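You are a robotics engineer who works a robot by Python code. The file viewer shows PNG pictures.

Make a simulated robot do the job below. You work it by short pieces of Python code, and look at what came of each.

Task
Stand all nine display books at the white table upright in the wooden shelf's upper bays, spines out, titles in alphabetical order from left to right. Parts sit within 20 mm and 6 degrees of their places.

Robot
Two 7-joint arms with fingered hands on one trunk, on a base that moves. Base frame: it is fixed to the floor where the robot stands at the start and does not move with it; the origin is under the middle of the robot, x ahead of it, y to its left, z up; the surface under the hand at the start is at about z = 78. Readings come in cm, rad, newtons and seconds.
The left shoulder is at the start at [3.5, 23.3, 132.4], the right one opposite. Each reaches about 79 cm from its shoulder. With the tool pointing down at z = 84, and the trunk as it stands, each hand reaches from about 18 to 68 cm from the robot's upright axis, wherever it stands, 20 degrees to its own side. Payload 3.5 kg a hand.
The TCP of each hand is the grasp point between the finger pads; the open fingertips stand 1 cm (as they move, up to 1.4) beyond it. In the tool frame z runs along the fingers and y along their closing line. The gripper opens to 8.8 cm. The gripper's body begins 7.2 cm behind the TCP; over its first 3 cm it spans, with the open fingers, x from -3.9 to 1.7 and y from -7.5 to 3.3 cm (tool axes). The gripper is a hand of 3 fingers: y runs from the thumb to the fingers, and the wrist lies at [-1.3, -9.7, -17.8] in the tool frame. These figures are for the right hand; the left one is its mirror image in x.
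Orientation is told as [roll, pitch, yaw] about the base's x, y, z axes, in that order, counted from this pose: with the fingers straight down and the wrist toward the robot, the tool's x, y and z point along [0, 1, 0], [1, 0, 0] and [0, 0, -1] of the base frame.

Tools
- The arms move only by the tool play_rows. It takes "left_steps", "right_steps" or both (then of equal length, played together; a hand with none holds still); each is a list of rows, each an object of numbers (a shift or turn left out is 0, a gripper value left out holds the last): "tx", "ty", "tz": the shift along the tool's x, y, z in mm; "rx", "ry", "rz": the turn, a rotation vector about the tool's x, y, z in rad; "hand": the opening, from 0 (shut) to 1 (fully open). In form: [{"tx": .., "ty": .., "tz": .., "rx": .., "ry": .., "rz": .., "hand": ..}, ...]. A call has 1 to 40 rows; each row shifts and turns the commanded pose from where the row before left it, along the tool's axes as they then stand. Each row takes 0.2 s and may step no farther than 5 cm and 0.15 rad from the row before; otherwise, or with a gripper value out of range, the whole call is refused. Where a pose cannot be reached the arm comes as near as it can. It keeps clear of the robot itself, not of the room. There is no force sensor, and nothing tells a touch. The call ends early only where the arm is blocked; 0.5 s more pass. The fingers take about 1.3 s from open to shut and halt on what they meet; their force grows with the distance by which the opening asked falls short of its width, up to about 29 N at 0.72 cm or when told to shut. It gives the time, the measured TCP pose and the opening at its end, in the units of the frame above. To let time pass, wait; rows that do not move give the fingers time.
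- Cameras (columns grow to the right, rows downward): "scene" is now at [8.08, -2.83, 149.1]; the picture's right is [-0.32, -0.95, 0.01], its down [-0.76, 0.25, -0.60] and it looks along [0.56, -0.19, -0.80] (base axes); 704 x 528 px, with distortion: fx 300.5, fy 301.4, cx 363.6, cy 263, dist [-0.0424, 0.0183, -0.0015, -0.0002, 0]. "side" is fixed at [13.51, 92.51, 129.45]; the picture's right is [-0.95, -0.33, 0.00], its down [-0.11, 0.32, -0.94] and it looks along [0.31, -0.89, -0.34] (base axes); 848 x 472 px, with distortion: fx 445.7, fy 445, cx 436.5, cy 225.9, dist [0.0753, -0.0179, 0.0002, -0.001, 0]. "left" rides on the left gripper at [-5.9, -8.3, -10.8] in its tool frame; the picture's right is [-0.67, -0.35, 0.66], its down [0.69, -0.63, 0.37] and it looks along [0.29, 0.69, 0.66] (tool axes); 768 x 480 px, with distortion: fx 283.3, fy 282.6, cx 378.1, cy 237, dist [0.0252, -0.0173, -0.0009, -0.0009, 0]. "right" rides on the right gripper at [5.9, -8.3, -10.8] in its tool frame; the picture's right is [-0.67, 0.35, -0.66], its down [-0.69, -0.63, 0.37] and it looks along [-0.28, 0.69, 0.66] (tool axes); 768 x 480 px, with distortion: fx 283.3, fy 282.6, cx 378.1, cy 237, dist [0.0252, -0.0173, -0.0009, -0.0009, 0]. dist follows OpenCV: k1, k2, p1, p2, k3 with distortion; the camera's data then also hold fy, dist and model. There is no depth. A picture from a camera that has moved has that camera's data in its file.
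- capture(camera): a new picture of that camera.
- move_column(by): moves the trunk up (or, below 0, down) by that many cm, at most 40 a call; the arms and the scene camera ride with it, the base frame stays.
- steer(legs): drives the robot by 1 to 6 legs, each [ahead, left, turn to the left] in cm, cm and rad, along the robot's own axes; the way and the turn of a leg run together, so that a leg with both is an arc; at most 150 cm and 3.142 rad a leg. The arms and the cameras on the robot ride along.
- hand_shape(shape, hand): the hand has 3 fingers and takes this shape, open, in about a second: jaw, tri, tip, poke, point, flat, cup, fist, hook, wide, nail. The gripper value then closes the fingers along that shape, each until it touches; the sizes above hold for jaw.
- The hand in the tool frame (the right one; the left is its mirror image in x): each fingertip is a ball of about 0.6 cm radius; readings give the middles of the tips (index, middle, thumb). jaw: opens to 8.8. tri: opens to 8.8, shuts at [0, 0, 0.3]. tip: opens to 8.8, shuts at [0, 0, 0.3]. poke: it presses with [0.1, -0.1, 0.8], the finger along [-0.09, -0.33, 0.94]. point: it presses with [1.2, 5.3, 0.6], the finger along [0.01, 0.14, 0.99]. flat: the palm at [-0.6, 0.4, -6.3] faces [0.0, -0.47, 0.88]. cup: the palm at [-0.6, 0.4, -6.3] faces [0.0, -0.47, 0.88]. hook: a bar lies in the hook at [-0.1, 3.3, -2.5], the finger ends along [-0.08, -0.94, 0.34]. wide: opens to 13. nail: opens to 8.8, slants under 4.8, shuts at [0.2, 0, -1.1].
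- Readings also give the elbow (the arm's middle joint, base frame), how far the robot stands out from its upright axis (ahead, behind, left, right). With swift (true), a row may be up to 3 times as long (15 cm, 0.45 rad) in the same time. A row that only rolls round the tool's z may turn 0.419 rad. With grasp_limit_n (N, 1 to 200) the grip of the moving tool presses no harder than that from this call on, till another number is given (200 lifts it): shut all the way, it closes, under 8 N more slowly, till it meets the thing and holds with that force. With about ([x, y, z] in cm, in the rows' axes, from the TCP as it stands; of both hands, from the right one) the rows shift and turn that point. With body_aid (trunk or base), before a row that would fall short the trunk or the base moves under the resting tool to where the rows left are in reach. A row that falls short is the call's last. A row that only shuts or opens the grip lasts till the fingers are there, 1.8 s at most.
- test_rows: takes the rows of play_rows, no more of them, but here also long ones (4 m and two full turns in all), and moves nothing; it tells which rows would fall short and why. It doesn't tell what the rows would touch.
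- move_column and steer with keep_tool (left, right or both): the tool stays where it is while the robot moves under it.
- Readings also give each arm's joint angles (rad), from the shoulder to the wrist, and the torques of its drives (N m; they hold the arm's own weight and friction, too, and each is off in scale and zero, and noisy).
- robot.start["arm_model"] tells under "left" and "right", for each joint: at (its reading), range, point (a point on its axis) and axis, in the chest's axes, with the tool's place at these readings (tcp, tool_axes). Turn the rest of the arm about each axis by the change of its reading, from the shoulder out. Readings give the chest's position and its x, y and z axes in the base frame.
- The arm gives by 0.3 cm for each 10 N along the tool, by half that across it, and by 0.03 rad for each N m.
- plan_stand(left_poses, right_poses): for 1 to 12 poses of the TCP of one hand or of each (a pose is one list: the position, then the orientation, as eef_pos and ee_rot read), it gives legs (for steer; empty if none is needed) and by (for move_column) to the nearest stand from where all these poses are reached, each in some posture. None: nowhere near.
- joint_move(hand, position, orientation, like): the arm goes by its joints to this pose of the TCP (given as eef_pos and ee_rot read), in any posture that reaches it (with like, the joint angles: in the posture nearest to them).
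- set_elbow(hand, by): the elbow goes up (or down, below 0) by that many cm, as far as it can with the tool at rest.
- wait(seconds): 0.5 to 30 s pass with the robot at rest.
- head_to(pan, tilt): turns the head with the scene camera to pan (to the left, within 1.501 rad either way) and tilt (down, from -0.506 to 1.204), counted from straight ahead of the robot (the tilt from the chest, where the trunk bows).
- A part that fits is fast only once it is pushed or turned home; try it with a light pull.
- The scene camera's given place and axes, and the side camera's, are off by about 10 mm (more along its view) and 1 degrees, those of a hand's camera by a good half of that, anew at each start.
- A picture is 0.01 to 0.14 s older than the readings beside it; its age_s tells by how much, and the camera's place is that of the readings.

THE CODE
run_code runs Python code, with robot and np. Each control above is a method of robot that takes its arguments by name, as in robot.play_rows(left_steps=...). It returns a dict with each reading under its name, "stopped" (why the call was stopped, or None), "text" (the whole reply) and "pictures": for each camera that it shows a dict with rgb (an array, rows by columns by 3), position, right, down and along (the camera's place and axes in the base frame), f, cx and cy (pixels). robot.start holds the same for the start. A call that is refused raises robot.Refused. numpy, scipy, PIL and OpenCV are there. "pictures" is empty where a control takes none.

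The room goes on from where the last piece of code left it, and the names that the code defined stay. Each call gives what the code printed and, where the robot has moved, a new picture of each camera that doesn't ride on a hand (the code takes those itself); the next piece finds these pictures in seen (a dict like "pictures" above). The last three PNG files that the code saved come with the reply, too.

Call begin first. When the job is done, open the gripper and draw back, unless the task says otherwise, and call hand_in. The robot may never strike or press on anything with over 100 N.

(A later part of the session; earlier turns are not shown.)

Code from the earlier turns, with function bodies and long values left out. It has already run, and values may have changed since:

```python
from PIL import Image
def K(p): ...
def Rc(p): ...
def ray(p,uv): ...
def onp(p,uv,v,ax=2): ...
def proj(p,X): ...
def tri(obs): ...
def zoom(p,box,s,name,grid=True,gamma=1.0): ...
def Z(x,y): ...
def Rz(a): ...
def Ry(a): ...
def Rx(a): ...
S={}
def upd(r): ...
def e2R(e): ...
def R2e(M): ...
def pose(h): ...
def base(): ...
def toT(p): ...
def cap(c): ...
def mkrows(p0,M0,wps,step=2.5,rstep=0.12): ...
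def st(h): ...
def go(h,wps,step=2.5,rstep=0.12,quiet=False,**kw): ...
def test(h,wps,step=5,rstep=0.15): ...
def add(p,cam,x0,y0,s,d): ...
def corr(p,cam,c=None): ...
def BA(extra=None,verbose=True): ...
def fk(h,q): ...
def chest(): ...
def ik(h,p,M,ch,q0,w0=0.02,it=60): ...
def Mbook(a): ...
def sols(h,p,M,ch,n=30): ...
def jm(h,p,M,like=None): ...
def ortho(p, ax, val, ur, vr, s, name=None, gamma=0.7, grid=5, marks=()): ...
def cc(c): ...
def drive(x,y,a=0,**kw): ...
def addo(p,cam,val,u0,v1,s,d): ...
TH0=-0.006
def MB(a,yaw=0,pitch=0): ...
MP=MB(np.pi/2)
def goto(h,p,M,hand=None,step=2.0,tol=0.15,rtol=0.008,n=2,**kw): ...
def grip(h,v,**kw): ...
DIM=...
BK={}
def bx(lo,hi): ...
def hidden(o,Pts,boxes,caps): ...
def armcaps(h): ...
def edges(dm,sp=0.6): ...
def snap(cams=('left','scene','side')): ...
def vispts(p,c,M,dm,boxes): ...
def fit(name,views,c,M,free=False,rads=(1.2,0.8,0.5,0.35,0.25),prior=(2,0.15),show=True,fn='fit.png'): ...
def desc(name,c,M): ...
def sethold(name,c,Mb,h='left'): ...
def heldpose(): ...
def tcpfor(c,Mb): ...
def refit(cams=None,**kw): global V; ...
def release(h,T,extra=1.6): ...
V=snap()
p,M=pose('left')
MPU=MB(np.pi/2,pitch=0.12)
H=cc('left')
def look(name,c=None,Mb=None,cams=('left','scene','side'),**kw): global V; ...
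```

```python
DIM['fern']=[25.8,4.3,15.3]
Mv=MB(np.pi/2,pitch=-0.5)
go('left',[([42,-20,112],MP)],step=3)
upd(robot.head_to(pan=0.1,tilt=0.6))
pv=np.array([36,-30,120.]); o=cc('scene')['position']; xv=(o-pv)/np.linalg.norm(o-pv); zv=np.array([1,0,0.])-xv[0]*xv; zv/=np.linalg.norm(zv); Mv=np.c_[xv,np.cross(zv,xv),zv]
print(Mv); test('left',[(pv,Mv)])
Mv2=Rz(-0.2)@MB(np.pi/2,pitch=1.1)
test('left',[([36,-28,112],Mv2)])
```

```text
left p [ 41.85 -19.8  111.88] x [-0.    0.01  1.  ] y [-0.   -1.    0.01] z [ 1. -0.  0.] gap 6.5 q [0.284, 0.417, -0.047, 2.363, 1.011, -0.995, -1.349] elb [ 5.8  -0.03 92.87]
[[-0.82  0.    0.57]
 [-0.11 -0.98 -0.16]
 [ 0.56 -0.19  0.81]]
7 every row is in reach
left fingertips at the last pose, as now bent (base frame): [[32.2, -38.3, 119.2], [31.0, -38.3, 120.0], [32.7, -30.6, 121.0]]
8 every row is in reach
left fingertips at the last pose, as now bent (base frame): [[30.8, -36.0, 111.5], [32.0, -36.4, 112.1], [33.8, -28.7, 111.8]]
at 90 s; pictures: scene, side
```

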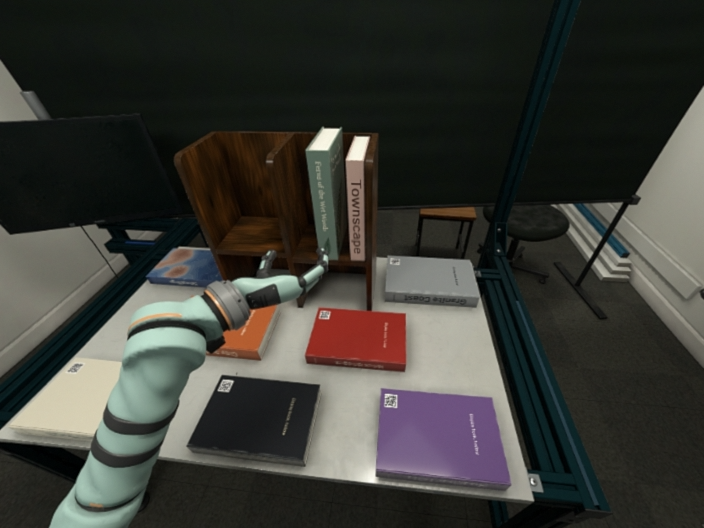

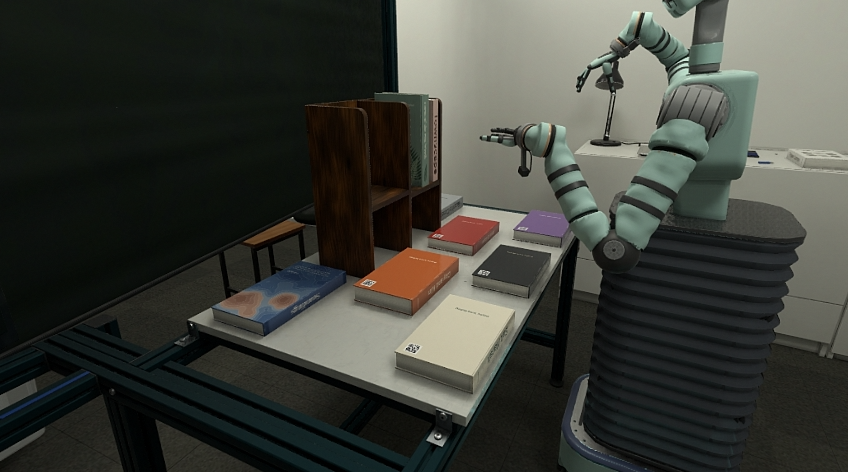

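```python
pr,Mr=pose('right'); print(pr)
pv=np.array([30,-60,122.])
upd(robot.head_to(pan=-1.0,tilt=0.6))
o=cc('scene')['position']; xv=(o-pv-[0,0,4])/np.linalg.norm(o-pv-[0,0,4]); zv=np.array([0,0,-1.])+xv[2]*xv; zv/=np.linalg.norm(zv); Mv=np.c_[xv,np.cross(zv,xv),zv]
print(o,Mv); r=test('right',[(pv,Mv)])
if 'every row' in r['text']:
    go('right',[(pv,Mv)],step=3)
    ims=[]
    for a in(0.4,0.62,0.85):
        grip('right',a); p=cc('scene'); pp,MM=pose('right')
        q=dict(p); q['position']=MM.T@(p['position']-pp)
        for k in('right','down','along'): q[k]=MM.T@p[k]
        ims.append(np.array(ortho(q,0,0,(9,-12),(-15,3),22,grid=1)))
    Image.fromarray(np.hstack(ims)).save('o.png')
```

```text
[ 22.46 -63.44 121.77]
[  2.35 -43.31 140.73] [[-0.78  0.52 -0.36]
 [ 0.47  0.86  0.21]
 [ 0.41  0.   -0.91]]
8 every row is in reach
right fingertips at the last pose, as now bent (base frame): [[24.6, -59.0, 122.2], [25.7, -59.7, 121.5], [18.9, -67.1, 122.0]]
right p [ 30.11 -59.69 122.07] x [-0.78  0.47  0.41] y [0.52 0.85 0.  ] z [-0.35  0.22 -0.91] gap 8.74 q [0.962, 1.269, -0.119, 1.848, 2.857, -2.049, 0.766] elb [ 14.01 -84.83 119.12]
gap 3.49 [[0.49, 2.27, 0.27], [-0.88, 2.27, 0.4], [0.04, -2.37, 0.3]] None [ 29.93 -59.81 121.86]
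gap 5.32 [[0.52, 3.36, 0.26], [-0.89, 3.28, 0.31], [0.01, -3.39, 0.3]] None [ 29.92 -59.81 121.86]
gap 7.47 [[0.54, 4.21, 0.31], [-0.9, 4.23, 0.3], [-0.05, -4.37, 0.33]] None [ 29.92 -59.81 121.86]
at 98 s; pictures: scene, side, o.png
```

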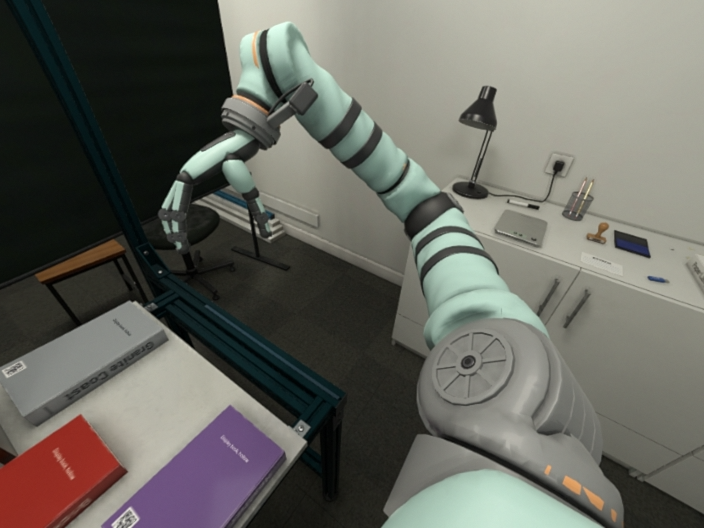

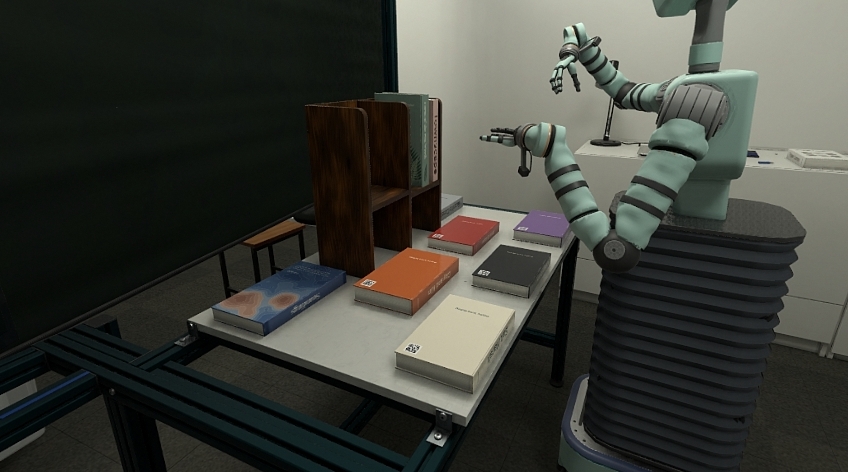

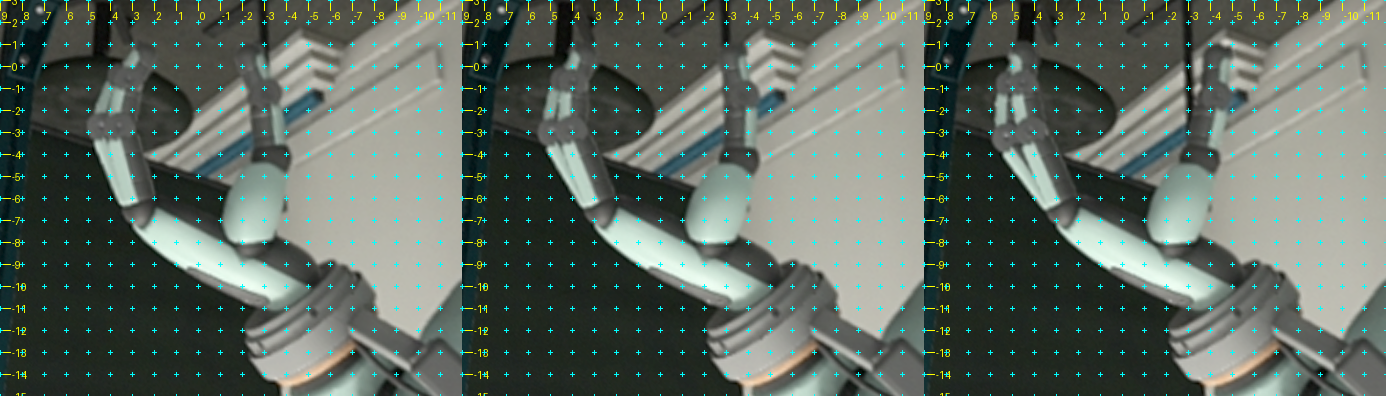

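```python
upd(robot.head_to(pan=0.15,tilt=0.55))
Mf=MB(np.pi/2,yaw=-0.06)
go('left',[([57,-19.85,102.5],Mf,0.61)],step=2.5)
goto('left',[59,-19.85,102.5],Mf)
goto('left',[61.7,-19.85,102.5],Mf,step=0.5,n=1)
H=cc('left'); Image.fromarray(H['rgb']).save('l.png')
zoom(cc('scene'),(270,110,450,330),5,'z.png',gamma=.6)
```

```text
left p [ 56.98 -20.   102.57] x [-0.   -0.01  1.  ] y [-0.07 -1.   -0.01] z [ 1.   -0.07  0.  ] gap 5.22 q [0.545, 0.49, -0.236, 1.606, 1.51, -0.525, -2.164] elb [13.24  0.55 97.  ]
left at [ 59.04 -19.87 102.46] err [ 0.04 -0.02 -0.04] rot err deg [ 0.46  0.01 -0.18] gap 5.22 q [0.602, 0.475, -0.234, 1.504, 1.595, -0.534, -2.255] elbz 97.67
left at [ 61.7  -19.71 102.43] err [ 0.    0.14 -0.07] rot err deg [ 0.06 -0.02 -0.01] gap 5.22 q [0.675, 0.435, -0.206, 1.363, 1.707, -0.565, -2.388] elbz 98.77
at 106 s; pictures: scene, side, l.png, z.png
```

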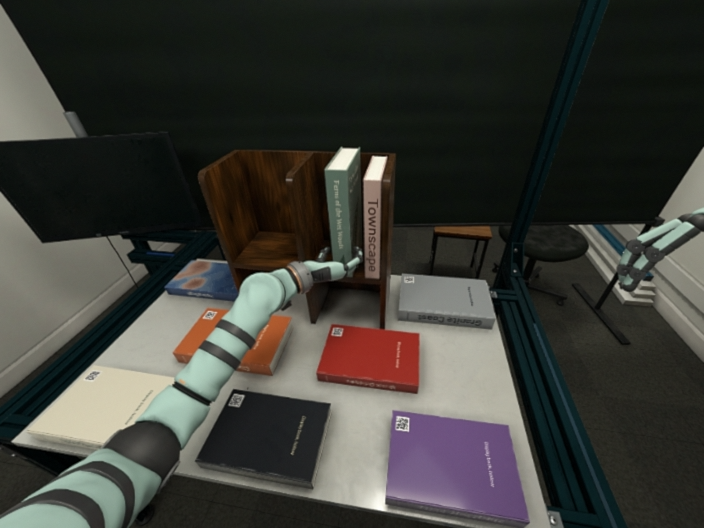

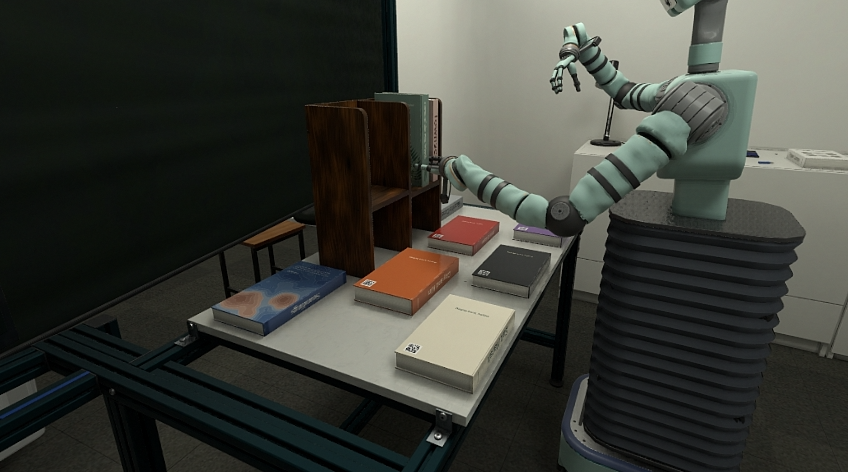

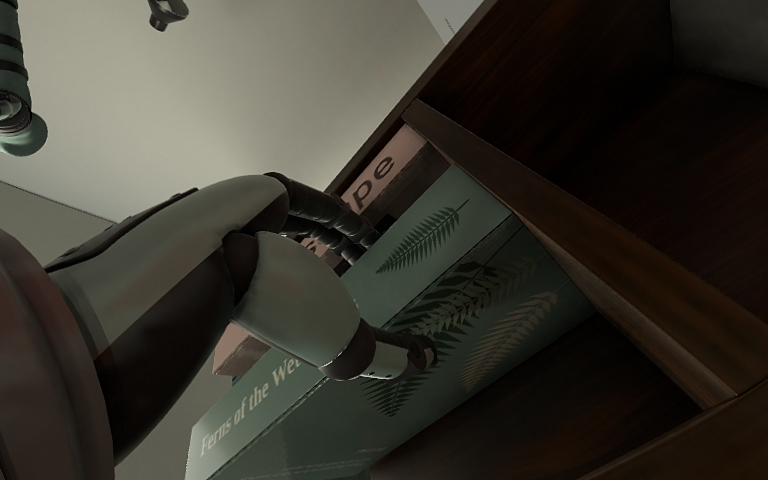

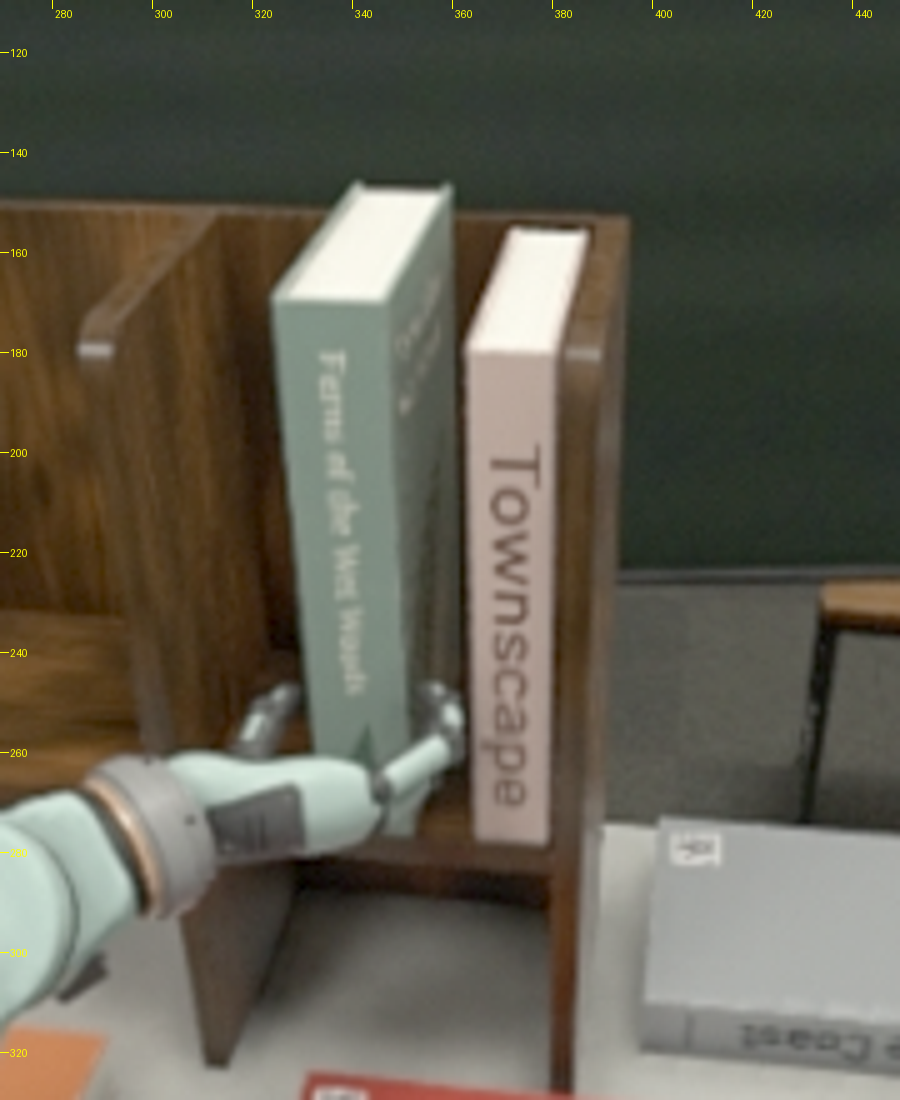

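```python
go('left',[([62.1,-19.9,102.5],MB(np.pi/2,yaw=-0.02))],step=0.4)
grip('left',0,grasp_limit_n=12)
p,M=pose('left')
go('left',[(p+[-4.2,0.1,0.05],M)],step=0.5)
release('left',4.3,1.3)
look('fern',BK['fern'][0]+[-4.2,0,0]);
```

```text
left p [ 62.07 -20.05 102.64] x [ 0. -0.  1.] y [-0.03 -1.   -0.  ] z [ 1.   -0.03 -0.  ] gap 5.22 q [0.684, 0.431, -0.23, 1.374, 1.597, -0.503, -2.307] elb [17.29 -2.09 98.67]
gap 3.97 [[-0.58, 2.45, 0.35], [0.9, 2.56, 0.29], [0.03, -2.66, 0.24]] None [ 62.07 -20.   102.65]
left p [ 57.7  -19.92 102.63] x [ 0. -0.  1.] y [-0.03 -1.   -0.  ] z [ 1.   -0.03 -0.  ] gap 3.79 q [0.555, 0.473, -0.241, 1.597, 1.398, -0.492, -2.082] elb [13.87 -0.2  96.87]
gap 5.74 [[-0.51, 3.43, 0.39], [0.98, 3.38, 0.39], [-0.03, -3.54, 0.39]]
fern c [ 63.93 -19.88 108.7 ] dims [25.8  4.3 15.3] n [122, 158, 160] medres 0.3
 fern: lean(top right+) 0.3 pitch(top in+) -0.1 yaw -0.3; min [ 56.23 -22.19  95.77] max [ 71.62 -17.58 121.62]
at 112 s; pictures: scene, side, fit.png
```

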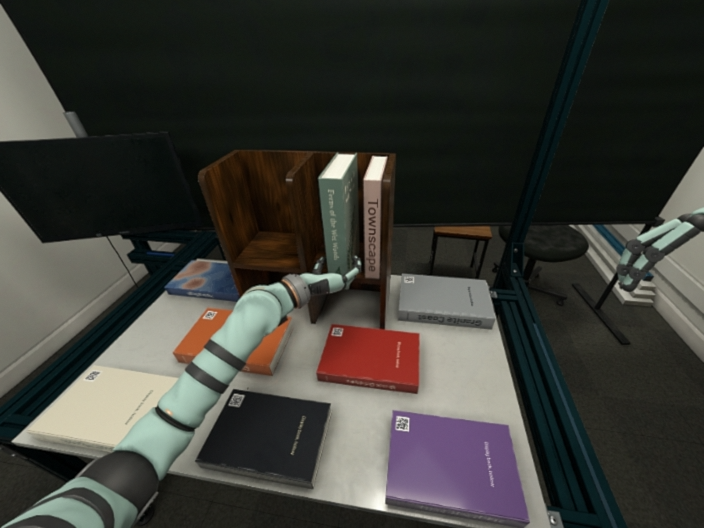

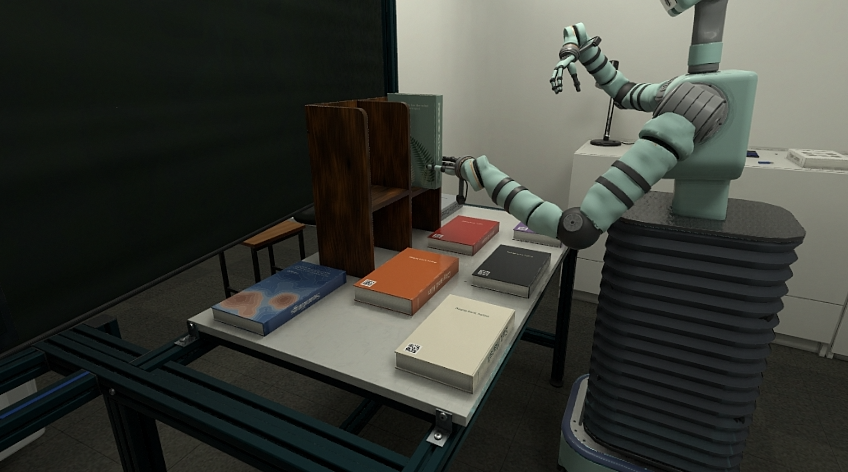

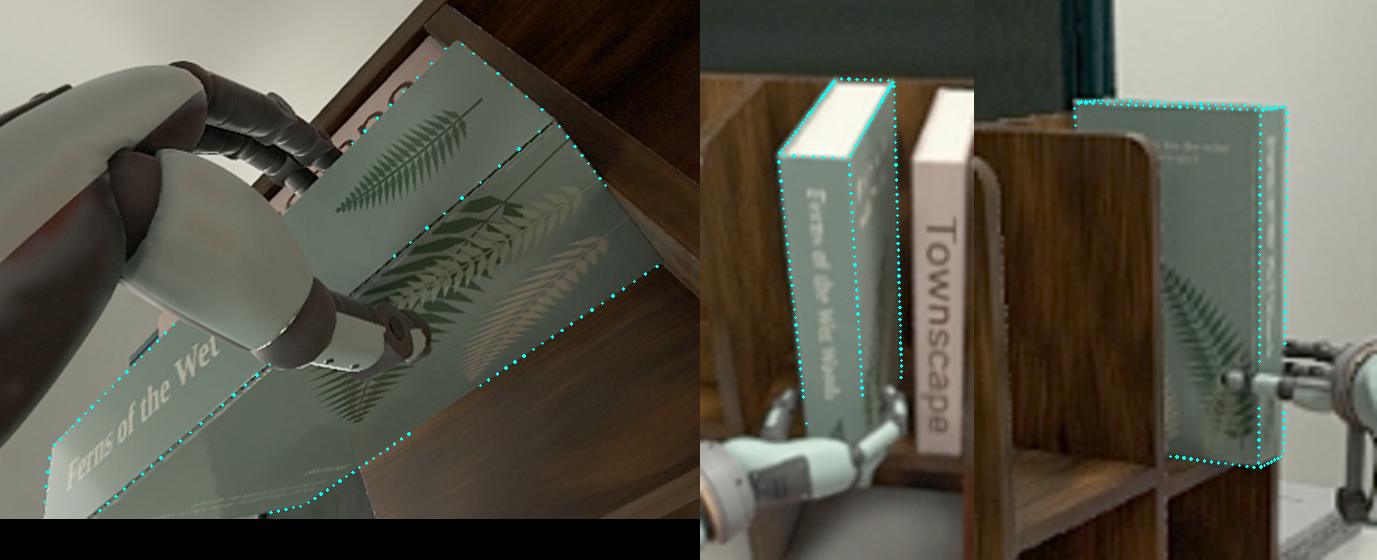

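```python
c,Mb=BK['fern']
go('left',[([57.5,-19.87,111.5],MP,0.7)],step=1.5)
goto('left',[60.5,-19.87,111.5],MP,step=0.7)
grip('left',0,grasp_limit_n=200)
sethold('fern',c,Mb)
p,M=pose('left')
go('left',[(p+[-0.5,0.3,2.0],M)],step=0.4)
upd(robot.wait(seconds=1))
refit(); print(S['left_fingertips'])
```

```text
left p [ 57.47 -19.78 111.41] x [0. 0. 1.] y [-0. -1.  0.] z [ 1. -0. -0.] gap 6.3 q [0.651, 0.469, -0.136, 1.74, 1.162, -0.724, -1.656] elb [16.27 -0.54 98.62]
left at [ 60.54 -19.78 111.52] err [0.04 0.09 0.02] rot err deg [ 0.17 -0.24 -0.3 ] gap 6.3 q [0.733, 0.487, -0.171, 1.595, 1.251, -0.661, -1.773] elbz 100.41
gap 3.82 [[-0.45, 2.33, 0.27], [0.84, 2.41, 0.33], [0.02, -2.81, 0.32]] None [ 60.56 -19.74 111.37]
 in hand t [-2.68  0.13  3.37] rot [-0.16  0.02  0.1 ]
left p [ 60.11 -19.44 113.21] x [ 0. -0.  1.] y [-0.01 -1.   -0.  ] z [ 1.   -0.01 -0.  ] gap 2.98 q [0.744, 0.496, -0.145, 1.639, 1.229, -0.723, -1.696] elb [ 18.83  -0.4  100.69]
fern c [ 62.86 -19.3  109.42] dims [25.8  4.3 15.3] n [121, 200, 149] medres 0.29
 fern: lean(top right+) -0.9 pitch(top in+) 4.7 yaw 0.5; min [ 54.17 -21.67  95.9 ] max [ 71.55 -16.92 122.94]
 in hand t [-3.8  -0.17  2.78] rot [ 0.59 -4.66 -1.07]
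[[-0.38, 2.31, 0.2], [0.87, 2.29, 0.35], [-0.01, -2.65, 0.24]]
at 119 s; pictures: scene, side, fit.png
```

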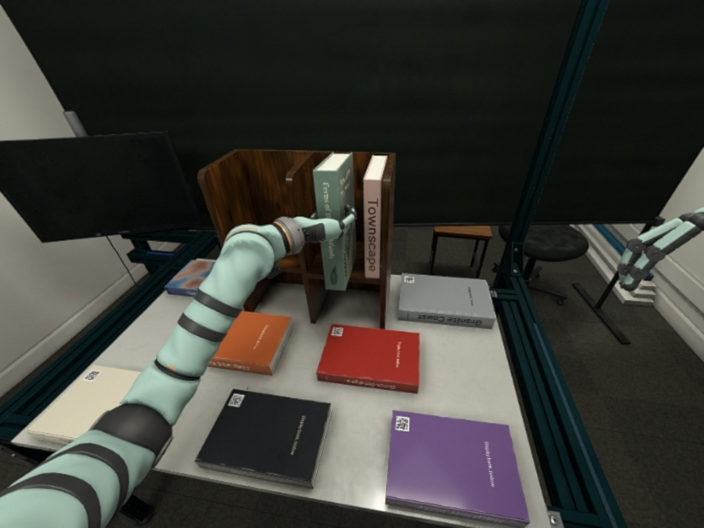

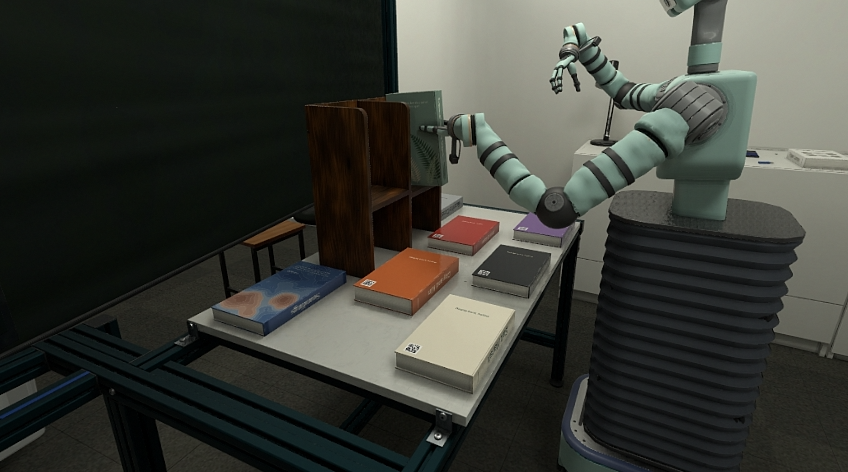

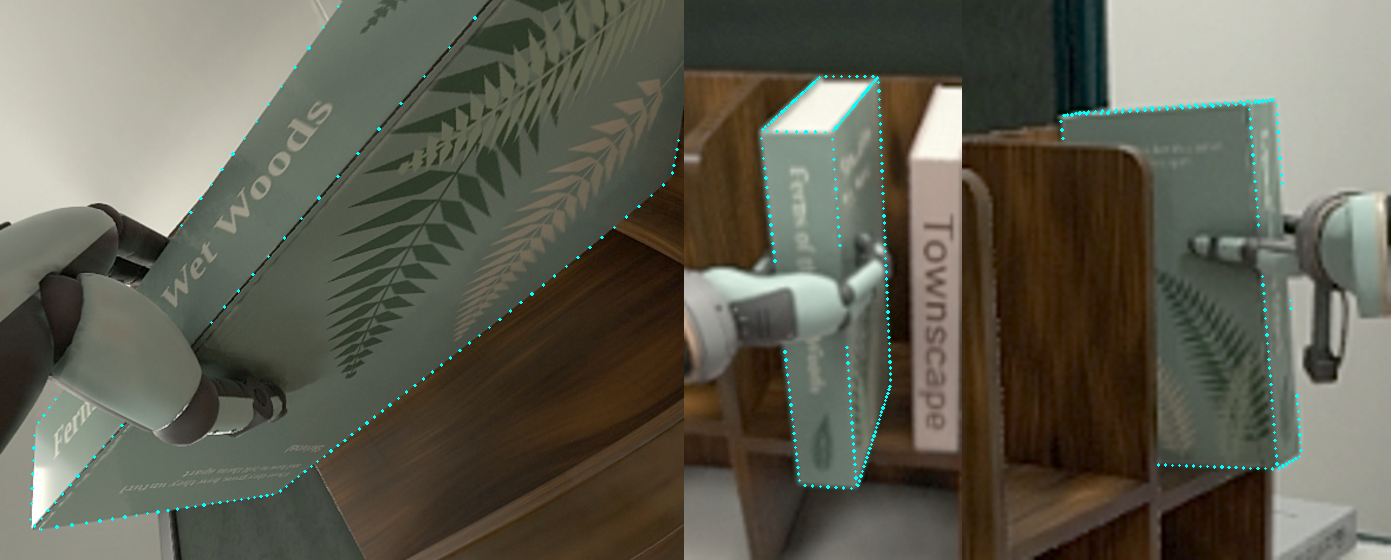

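```python
print(S['left_joint torques'])
p,M=pose('left')
go('left',[(p+[0.5,0,2.0],M)],step=0.3)
upd(robot.wait(seconds=1))
refit(); print(S['left_fingertips'],S['left_joint torques'])
```

```text
[13.48, 3.51, 3.91, 5.91, 0.09, 0.81, -0.05]
left p [ 60.44 -19.55 115.48] x [ 0. -0.  1.] y [-0.01 -1.   -0.  ] z [ 1.   -0.01 -0.  ] gap 2.96 q [0.796, 0.511, -0.143, 1.628, 1.227, -0.757, -1.642] elb [ 19.57  -0.37 101.95]
fern c [ 63.3  -19.24 111.53] dims [25.8  4.3 15.3] n [117, 204, 120] medres 0.28
 fern: lean(top right+) -0.4 pitch(top in+) 7.0 yaw 0.5; min [ 54.14 -21.5   97.78] max [ 72.47 -16.98 125.27]
 in hand t [-3.93 -0.31  2.85] rot [ 0.66 -6.92 -0.64]
[[-0.38, 2.31, 0.2], [0.87, 2.29, 0.35], [-0.01, -2.65, 0.24]] [14.19, 3.72, 4.07, 5.78, 0.09, 0.92, -0.05]
at 122 s; pictures: scene, side, fit.png
```

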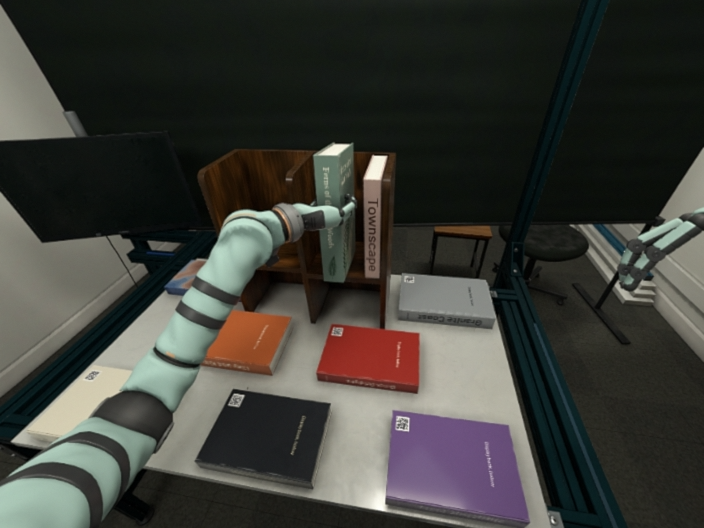

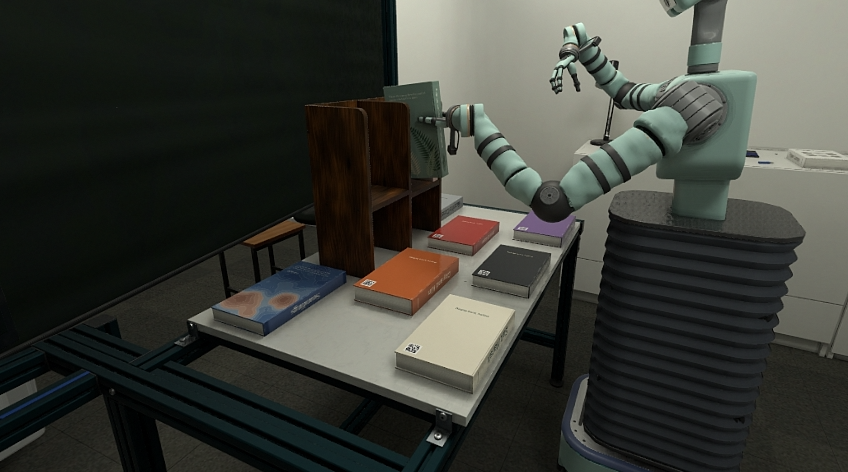

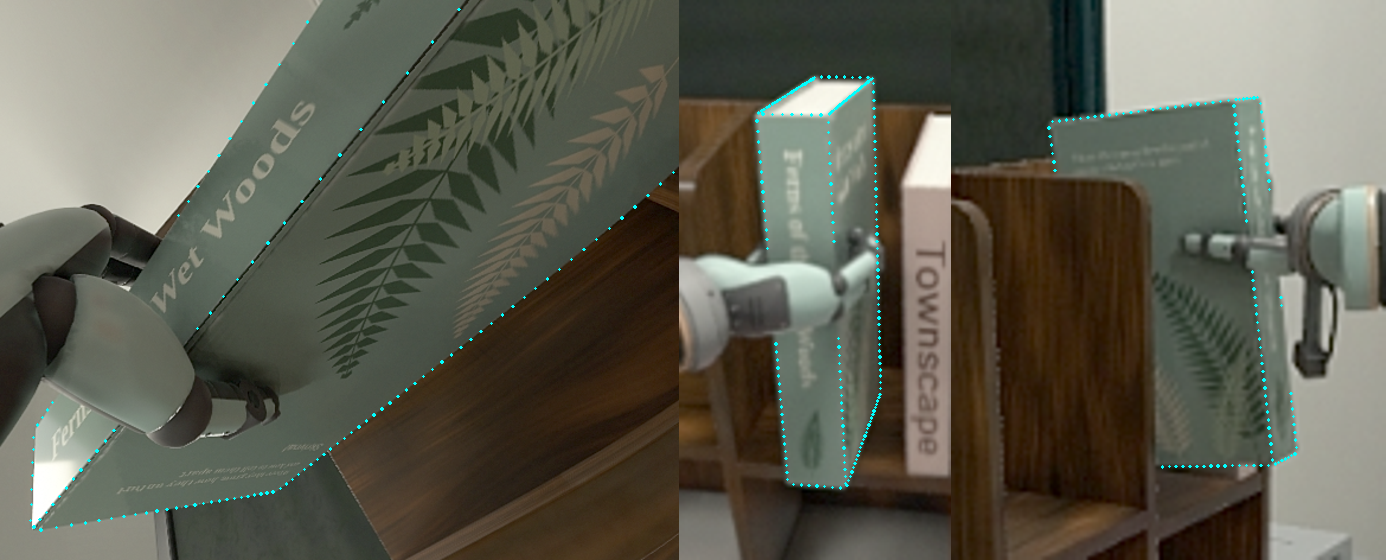

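```python
go('left',[tcpfor([62.5,-19.3,112.3],MP),tcpfor([50,-19.3,112.3],MP)],step=0.7,rstep=0.02)
go('left',[tcpfor([50,-2.35,112.3],MP)],step=0.9)
upd(robot.head_to(pan=0.45,tilt=0.55))
refit(); print(S['left_fingertips'])
```

```text
left p [ 46.7  -19.47 115.72] x [-0.13 -0.01  0.99] y [-0.01 -1.   -0.01] z [ 0.99 -0.01  0.13] gap 3.02 q [0.436, 0.483, -0.054, 2.201, 1.042, -0.84, -1.482] elb [10.41  1.18 95.57]
left p [ 46.95  -2.4  115.76] x [-0.12 -0.01  0.99] y [-0.03 -1.   -0.01] z [ 0.99 -0.03  0.12] gap 3.02 q [0.258, 0.82, 0.269, 1.958, 1.93, -0.785, -2.079] elb [  4.64  10.44 100.48]
fern c [ 49.79  -2.03 111.93] dims [25.8  4.3 15.3] n [111, 194, 165] medres 0.28
 fern: lean(top right+) 0.9 pitch(top in+) 5.1 yaw -0.7; min [40.98 -4.51 98.36] max [ 58.6    0.45 125.49]
 in hand t [-4.15 -0.45  2.4 ] rot [  0.43 -11.85   0.28]
[[-0.48, 2.2, 0.26], [1.03, 2.28, 0.27], [0.07, -2.73, 0.24]]
at 133 s; pictures: scene, side, fit.png
```

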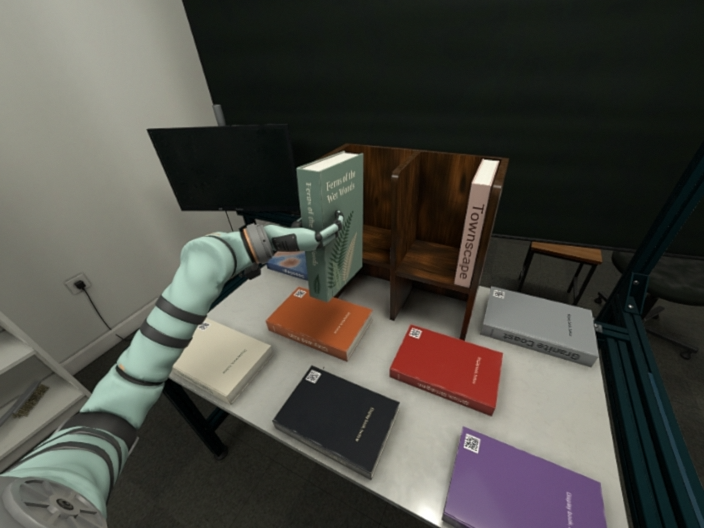

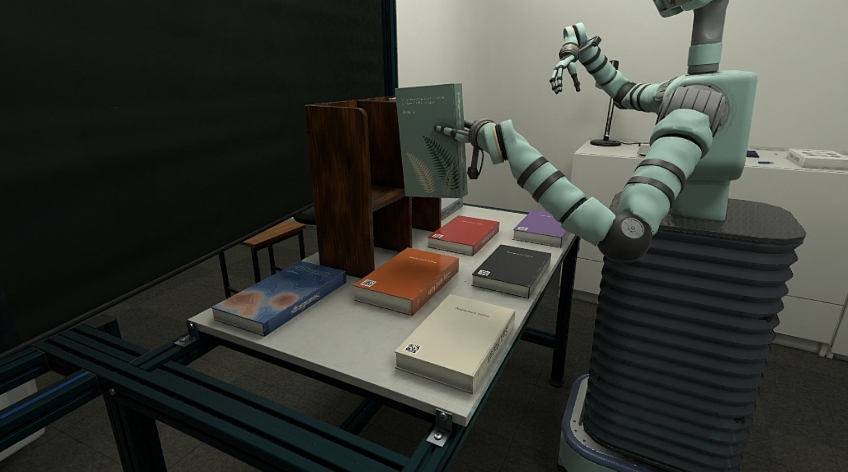

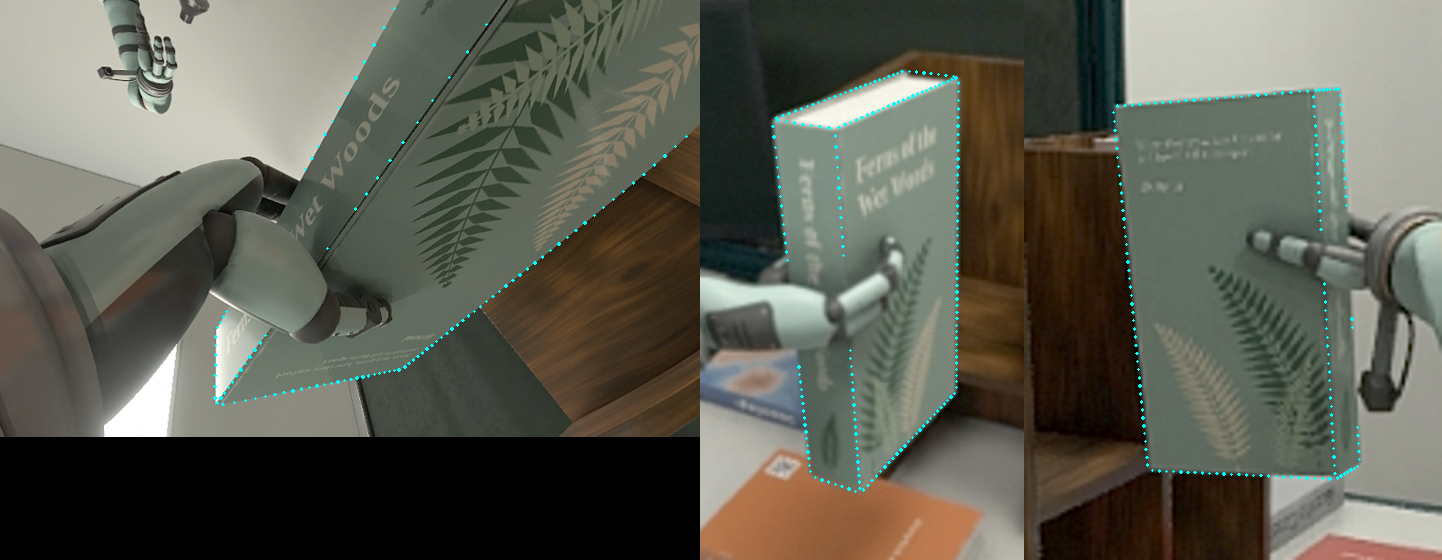

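```python
w=[tcpfor([51,-2.35,111.7],MP),tcpfor([66.5,-2.35,111.3],MP)]
test('left',w+[tcpfor([68.3,-2.35,110.2],MP)])
go('left',w,step=0.7,rstep=0.02)
refit(); print(S['left_fingertips'])
```

```text
6 every row is in reach
left fingertips at the last pose, as now bent (base frame): [[64.2, -13.3, 113.5], [63.9, -13.4, 115.0], [64.8, -8.5, 114.1]]
left p [ 63.39  -2.78 114.8 ] x [-0.21  0.    0.98] y [-0.01 -1.    0.  ] z [ 0.98 -0.01  0.21] gap 3.02 q [0.773, 0.576, 0.192, 1.225, 2.04, -0.939, -2.573] elb [ 18.82   2.07 102.88]
fern c [ 66.4   -2.53 111.27] dims [25.8  4.3 15.3] n [110, 162, 136] medres 0.31
 fern: lean(top right+) -0.6 pitch(top in+) 1.9 yaw 0.1; min [58.31 -4.85 98.1 ] max [ 74.48  -0.21 124.44]
 in hand t [-4.08 -0.29  2.2 ] rot [  0.44 -14.01  -0.47]
[[-0.48, 2.2, 0.26], [1.03, 2.28, 0.27], [-0.08, -2.71, 0.3]]
at 139 s; pictures: scene, side, fit.png
```

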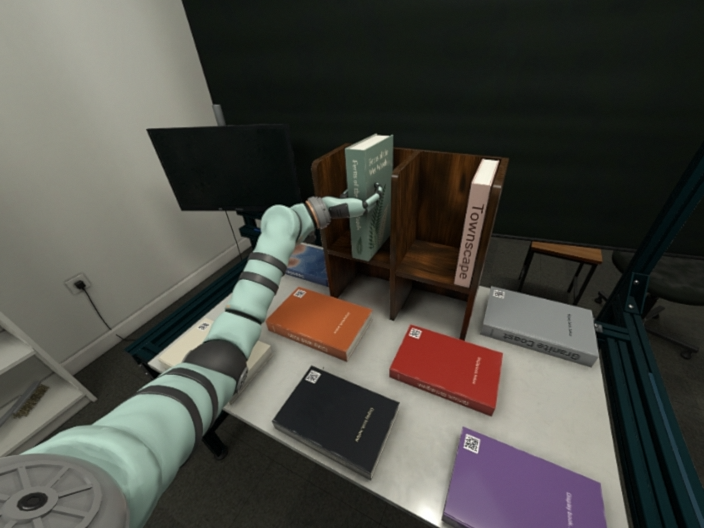

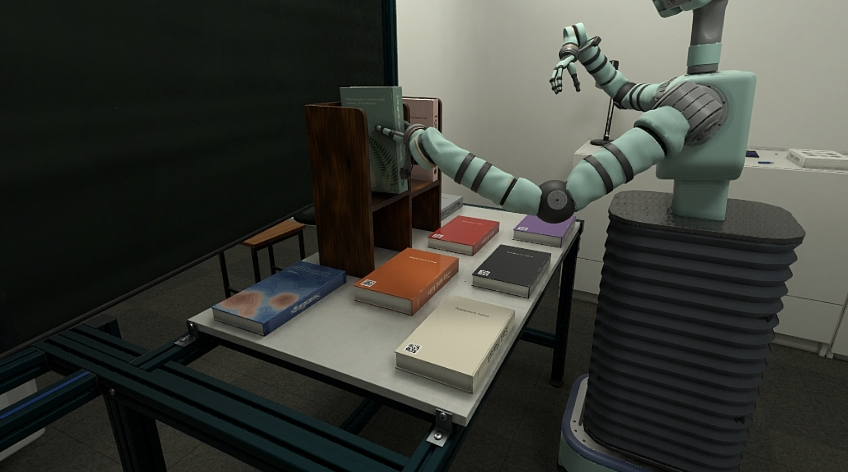

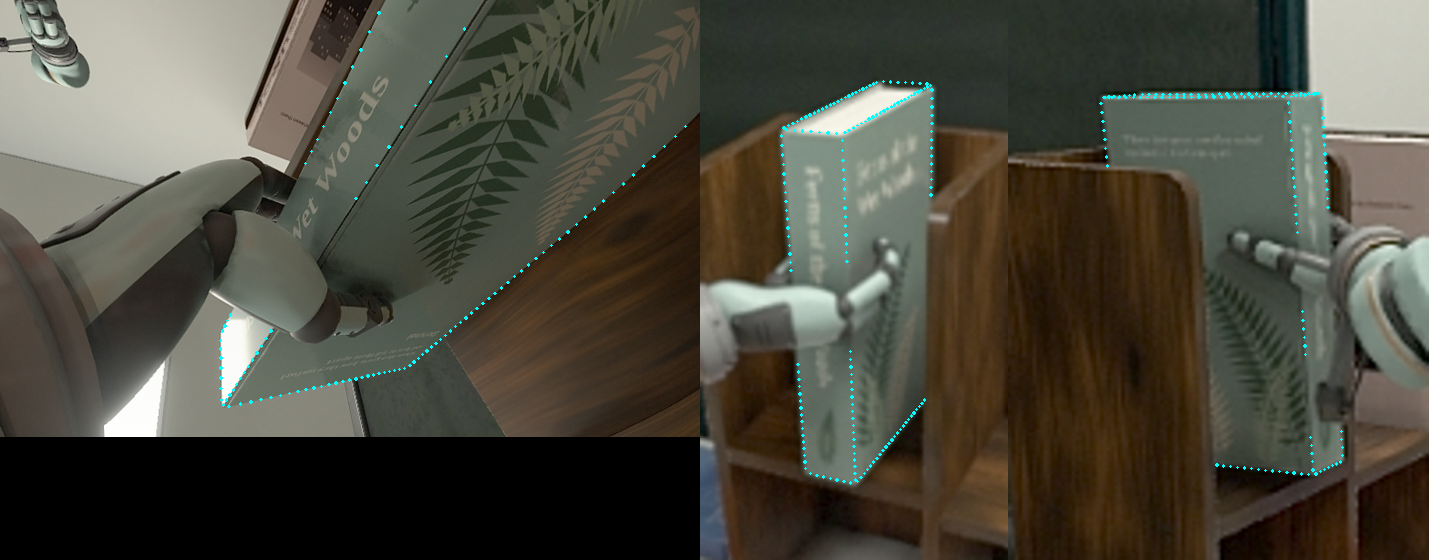

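```python
go('left',[tcpfor([68.1,-2.35,110.9],MP)],step=0.5,rstep=0.02)
p,M=tcpfor([68.15,-2.35,110.15],MP); goto('left',p,M,step=0.3,n=1)
c,Mb=heldpose()
release('left',4.3,1.4)
p,M=pose('left'); go('left',[(p+[-8,0,-1],M)],step=0.8)
go('left',[([48,0,110],MP,0.9)],step=2)
look('fern',c,Mb);
```

```text
left p [ 64.95  -2.75 114.47] x [-0.24 -0.    0.97] y [-0.01 -1.   -0.01] z [ 0.97 -0.02  0.24] gap 3.02 q [0.84, 0.541, 0.227, 1.087, 2.087, -0.995, -2.7] elb [ 20.33   1.23 103.72]
left at [ 64.98  -2.67 113.68] err [-0.05 -0.04  0.11] rot err deg [-0.12  0.02 -0.09] gap 3.02 q [0.836, 0.532, 0.237, 1.07, 2.098, -1.007, -2.724] elbz 103.65
gap 5.87 [[-0.52, 3.53, 0.16], [0.88, 3.41, 0.4], [0.02, -3.56, 0.31]]
left p [ 56.83  -2.66 112.67] x [-0.24 -0.01  0.97] y [-0.01 -1.   -0.01] z [ 0.97 -0.01  0.24] gap 5.86 q [0.538, 0.572, 0.227, 1.508, 2.047, -0.897, -2.553] elb [12.99  3.47 98.67]
left p [ 47.89   0.08 110.1 ] x [ 0. -0.  1.] y [-0.01 -1.   -0.  ] z [ 1.   -0.01 -0.  ] gap 7.97 q [0.225, 0.791, 0.255, 1.843, 1.981, -0.852, -2.126] elb [ 3.97 10.17 99.34]
fern c [ 68.18  -2.46 110.3 ] dims [25.8  4.3 15.3] n [125, 176, 174] medres 0.31
 fern: lean(top right+) 0.1 pitch(top in+) -0.1 yaw -0.1; min [60.49 -4.7  97.38] max [ 75.87  -0.21 123.22]
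at 147 s; pictures: scene, side, fit.png
```

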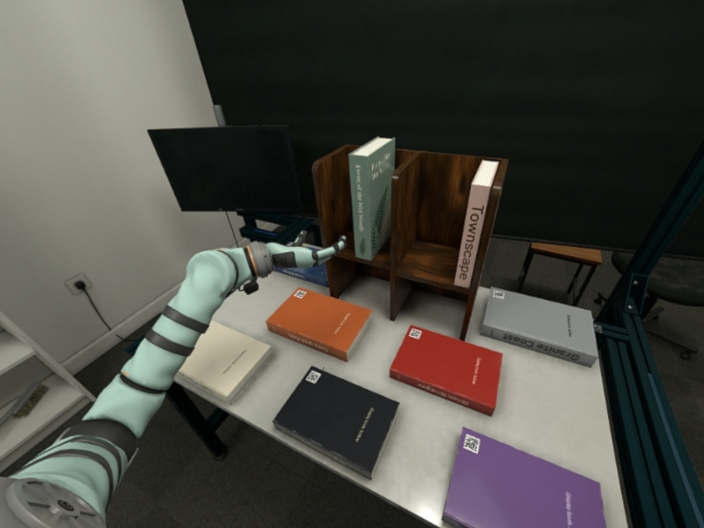

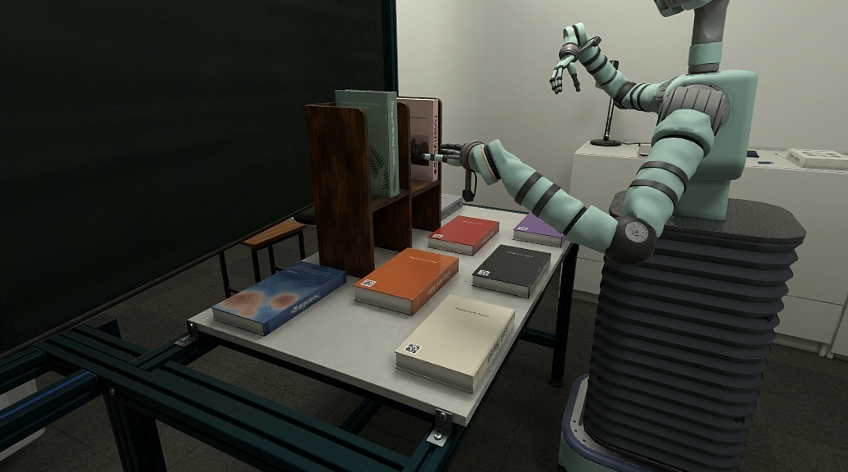

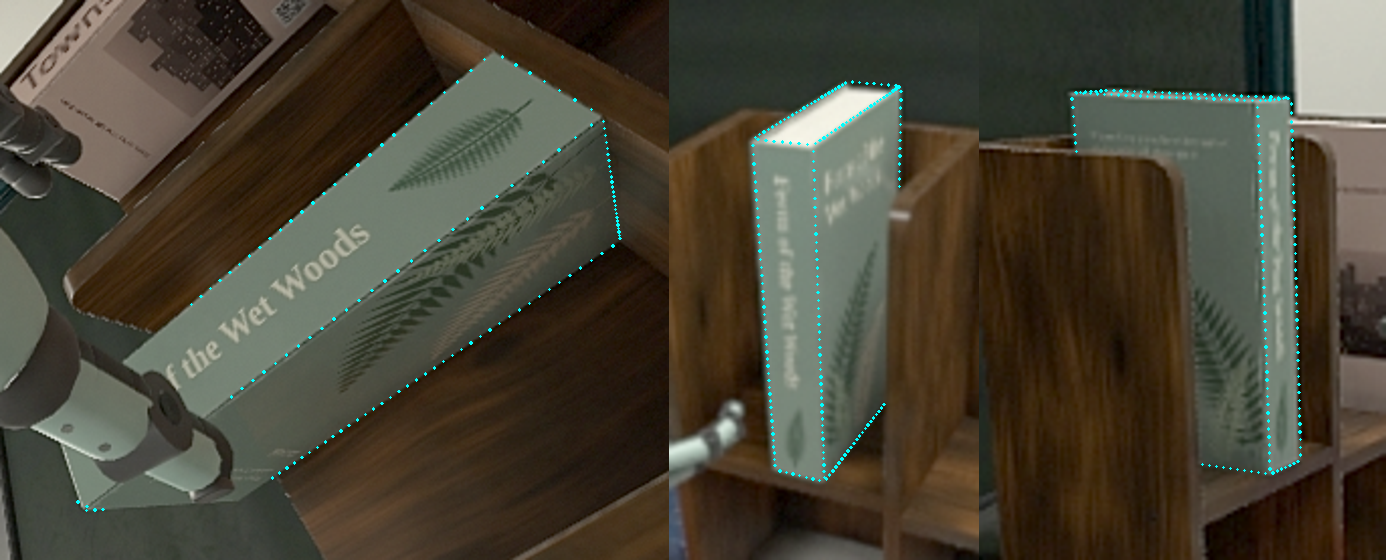

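```python
MD=Rz(TH0)@np.diag([1.,-1,-1])
go('left',[([46,-10,110],MP)],step=3,quiet=True)
drive(-20,-58)
upd(robot.head_to(pan=0.25,tilt=0.85))
w=[([33,-38,100],MD)]
r=test('left',w+[([33,-45,82],MD),([26,-45,82],MD)])
go('left',w,step=3,rstep=0.1)
look('heath',free=True);
```

```text
base [-19.43 -58.08   0.01]
17 every row is in reach
left fingertips at the last pose, as now bent (base frame): [[19.1, -52.4, 81.6], [20.5, -52.7, 81.5], [20.8, -43.5, 81.6]]
left p [ 33.02 -38.17 100.07] x [ 1. -0. -0.] y [-0. -1.  0.] z [-0. -0. -1.] gap 7.98 q [1.042, 0.902, -0.656, 1.415, 2.302, -1.733, -0.456] elb [  8.77 -15.99 112.4 ]
heath c [ 29.9  -45.09  79.67] dims [22.37  3.6  15.21] n [156, 171, 201] medres 0.34
 heath: lean(top right+) 90.0 pitch(top in+) 0.1 yaw -0.9; min [ 22.43 -56.35  77.92] max [ 37.37 -33.83  81.42]
at 156 s; pictures: scene, side, fit.png
```

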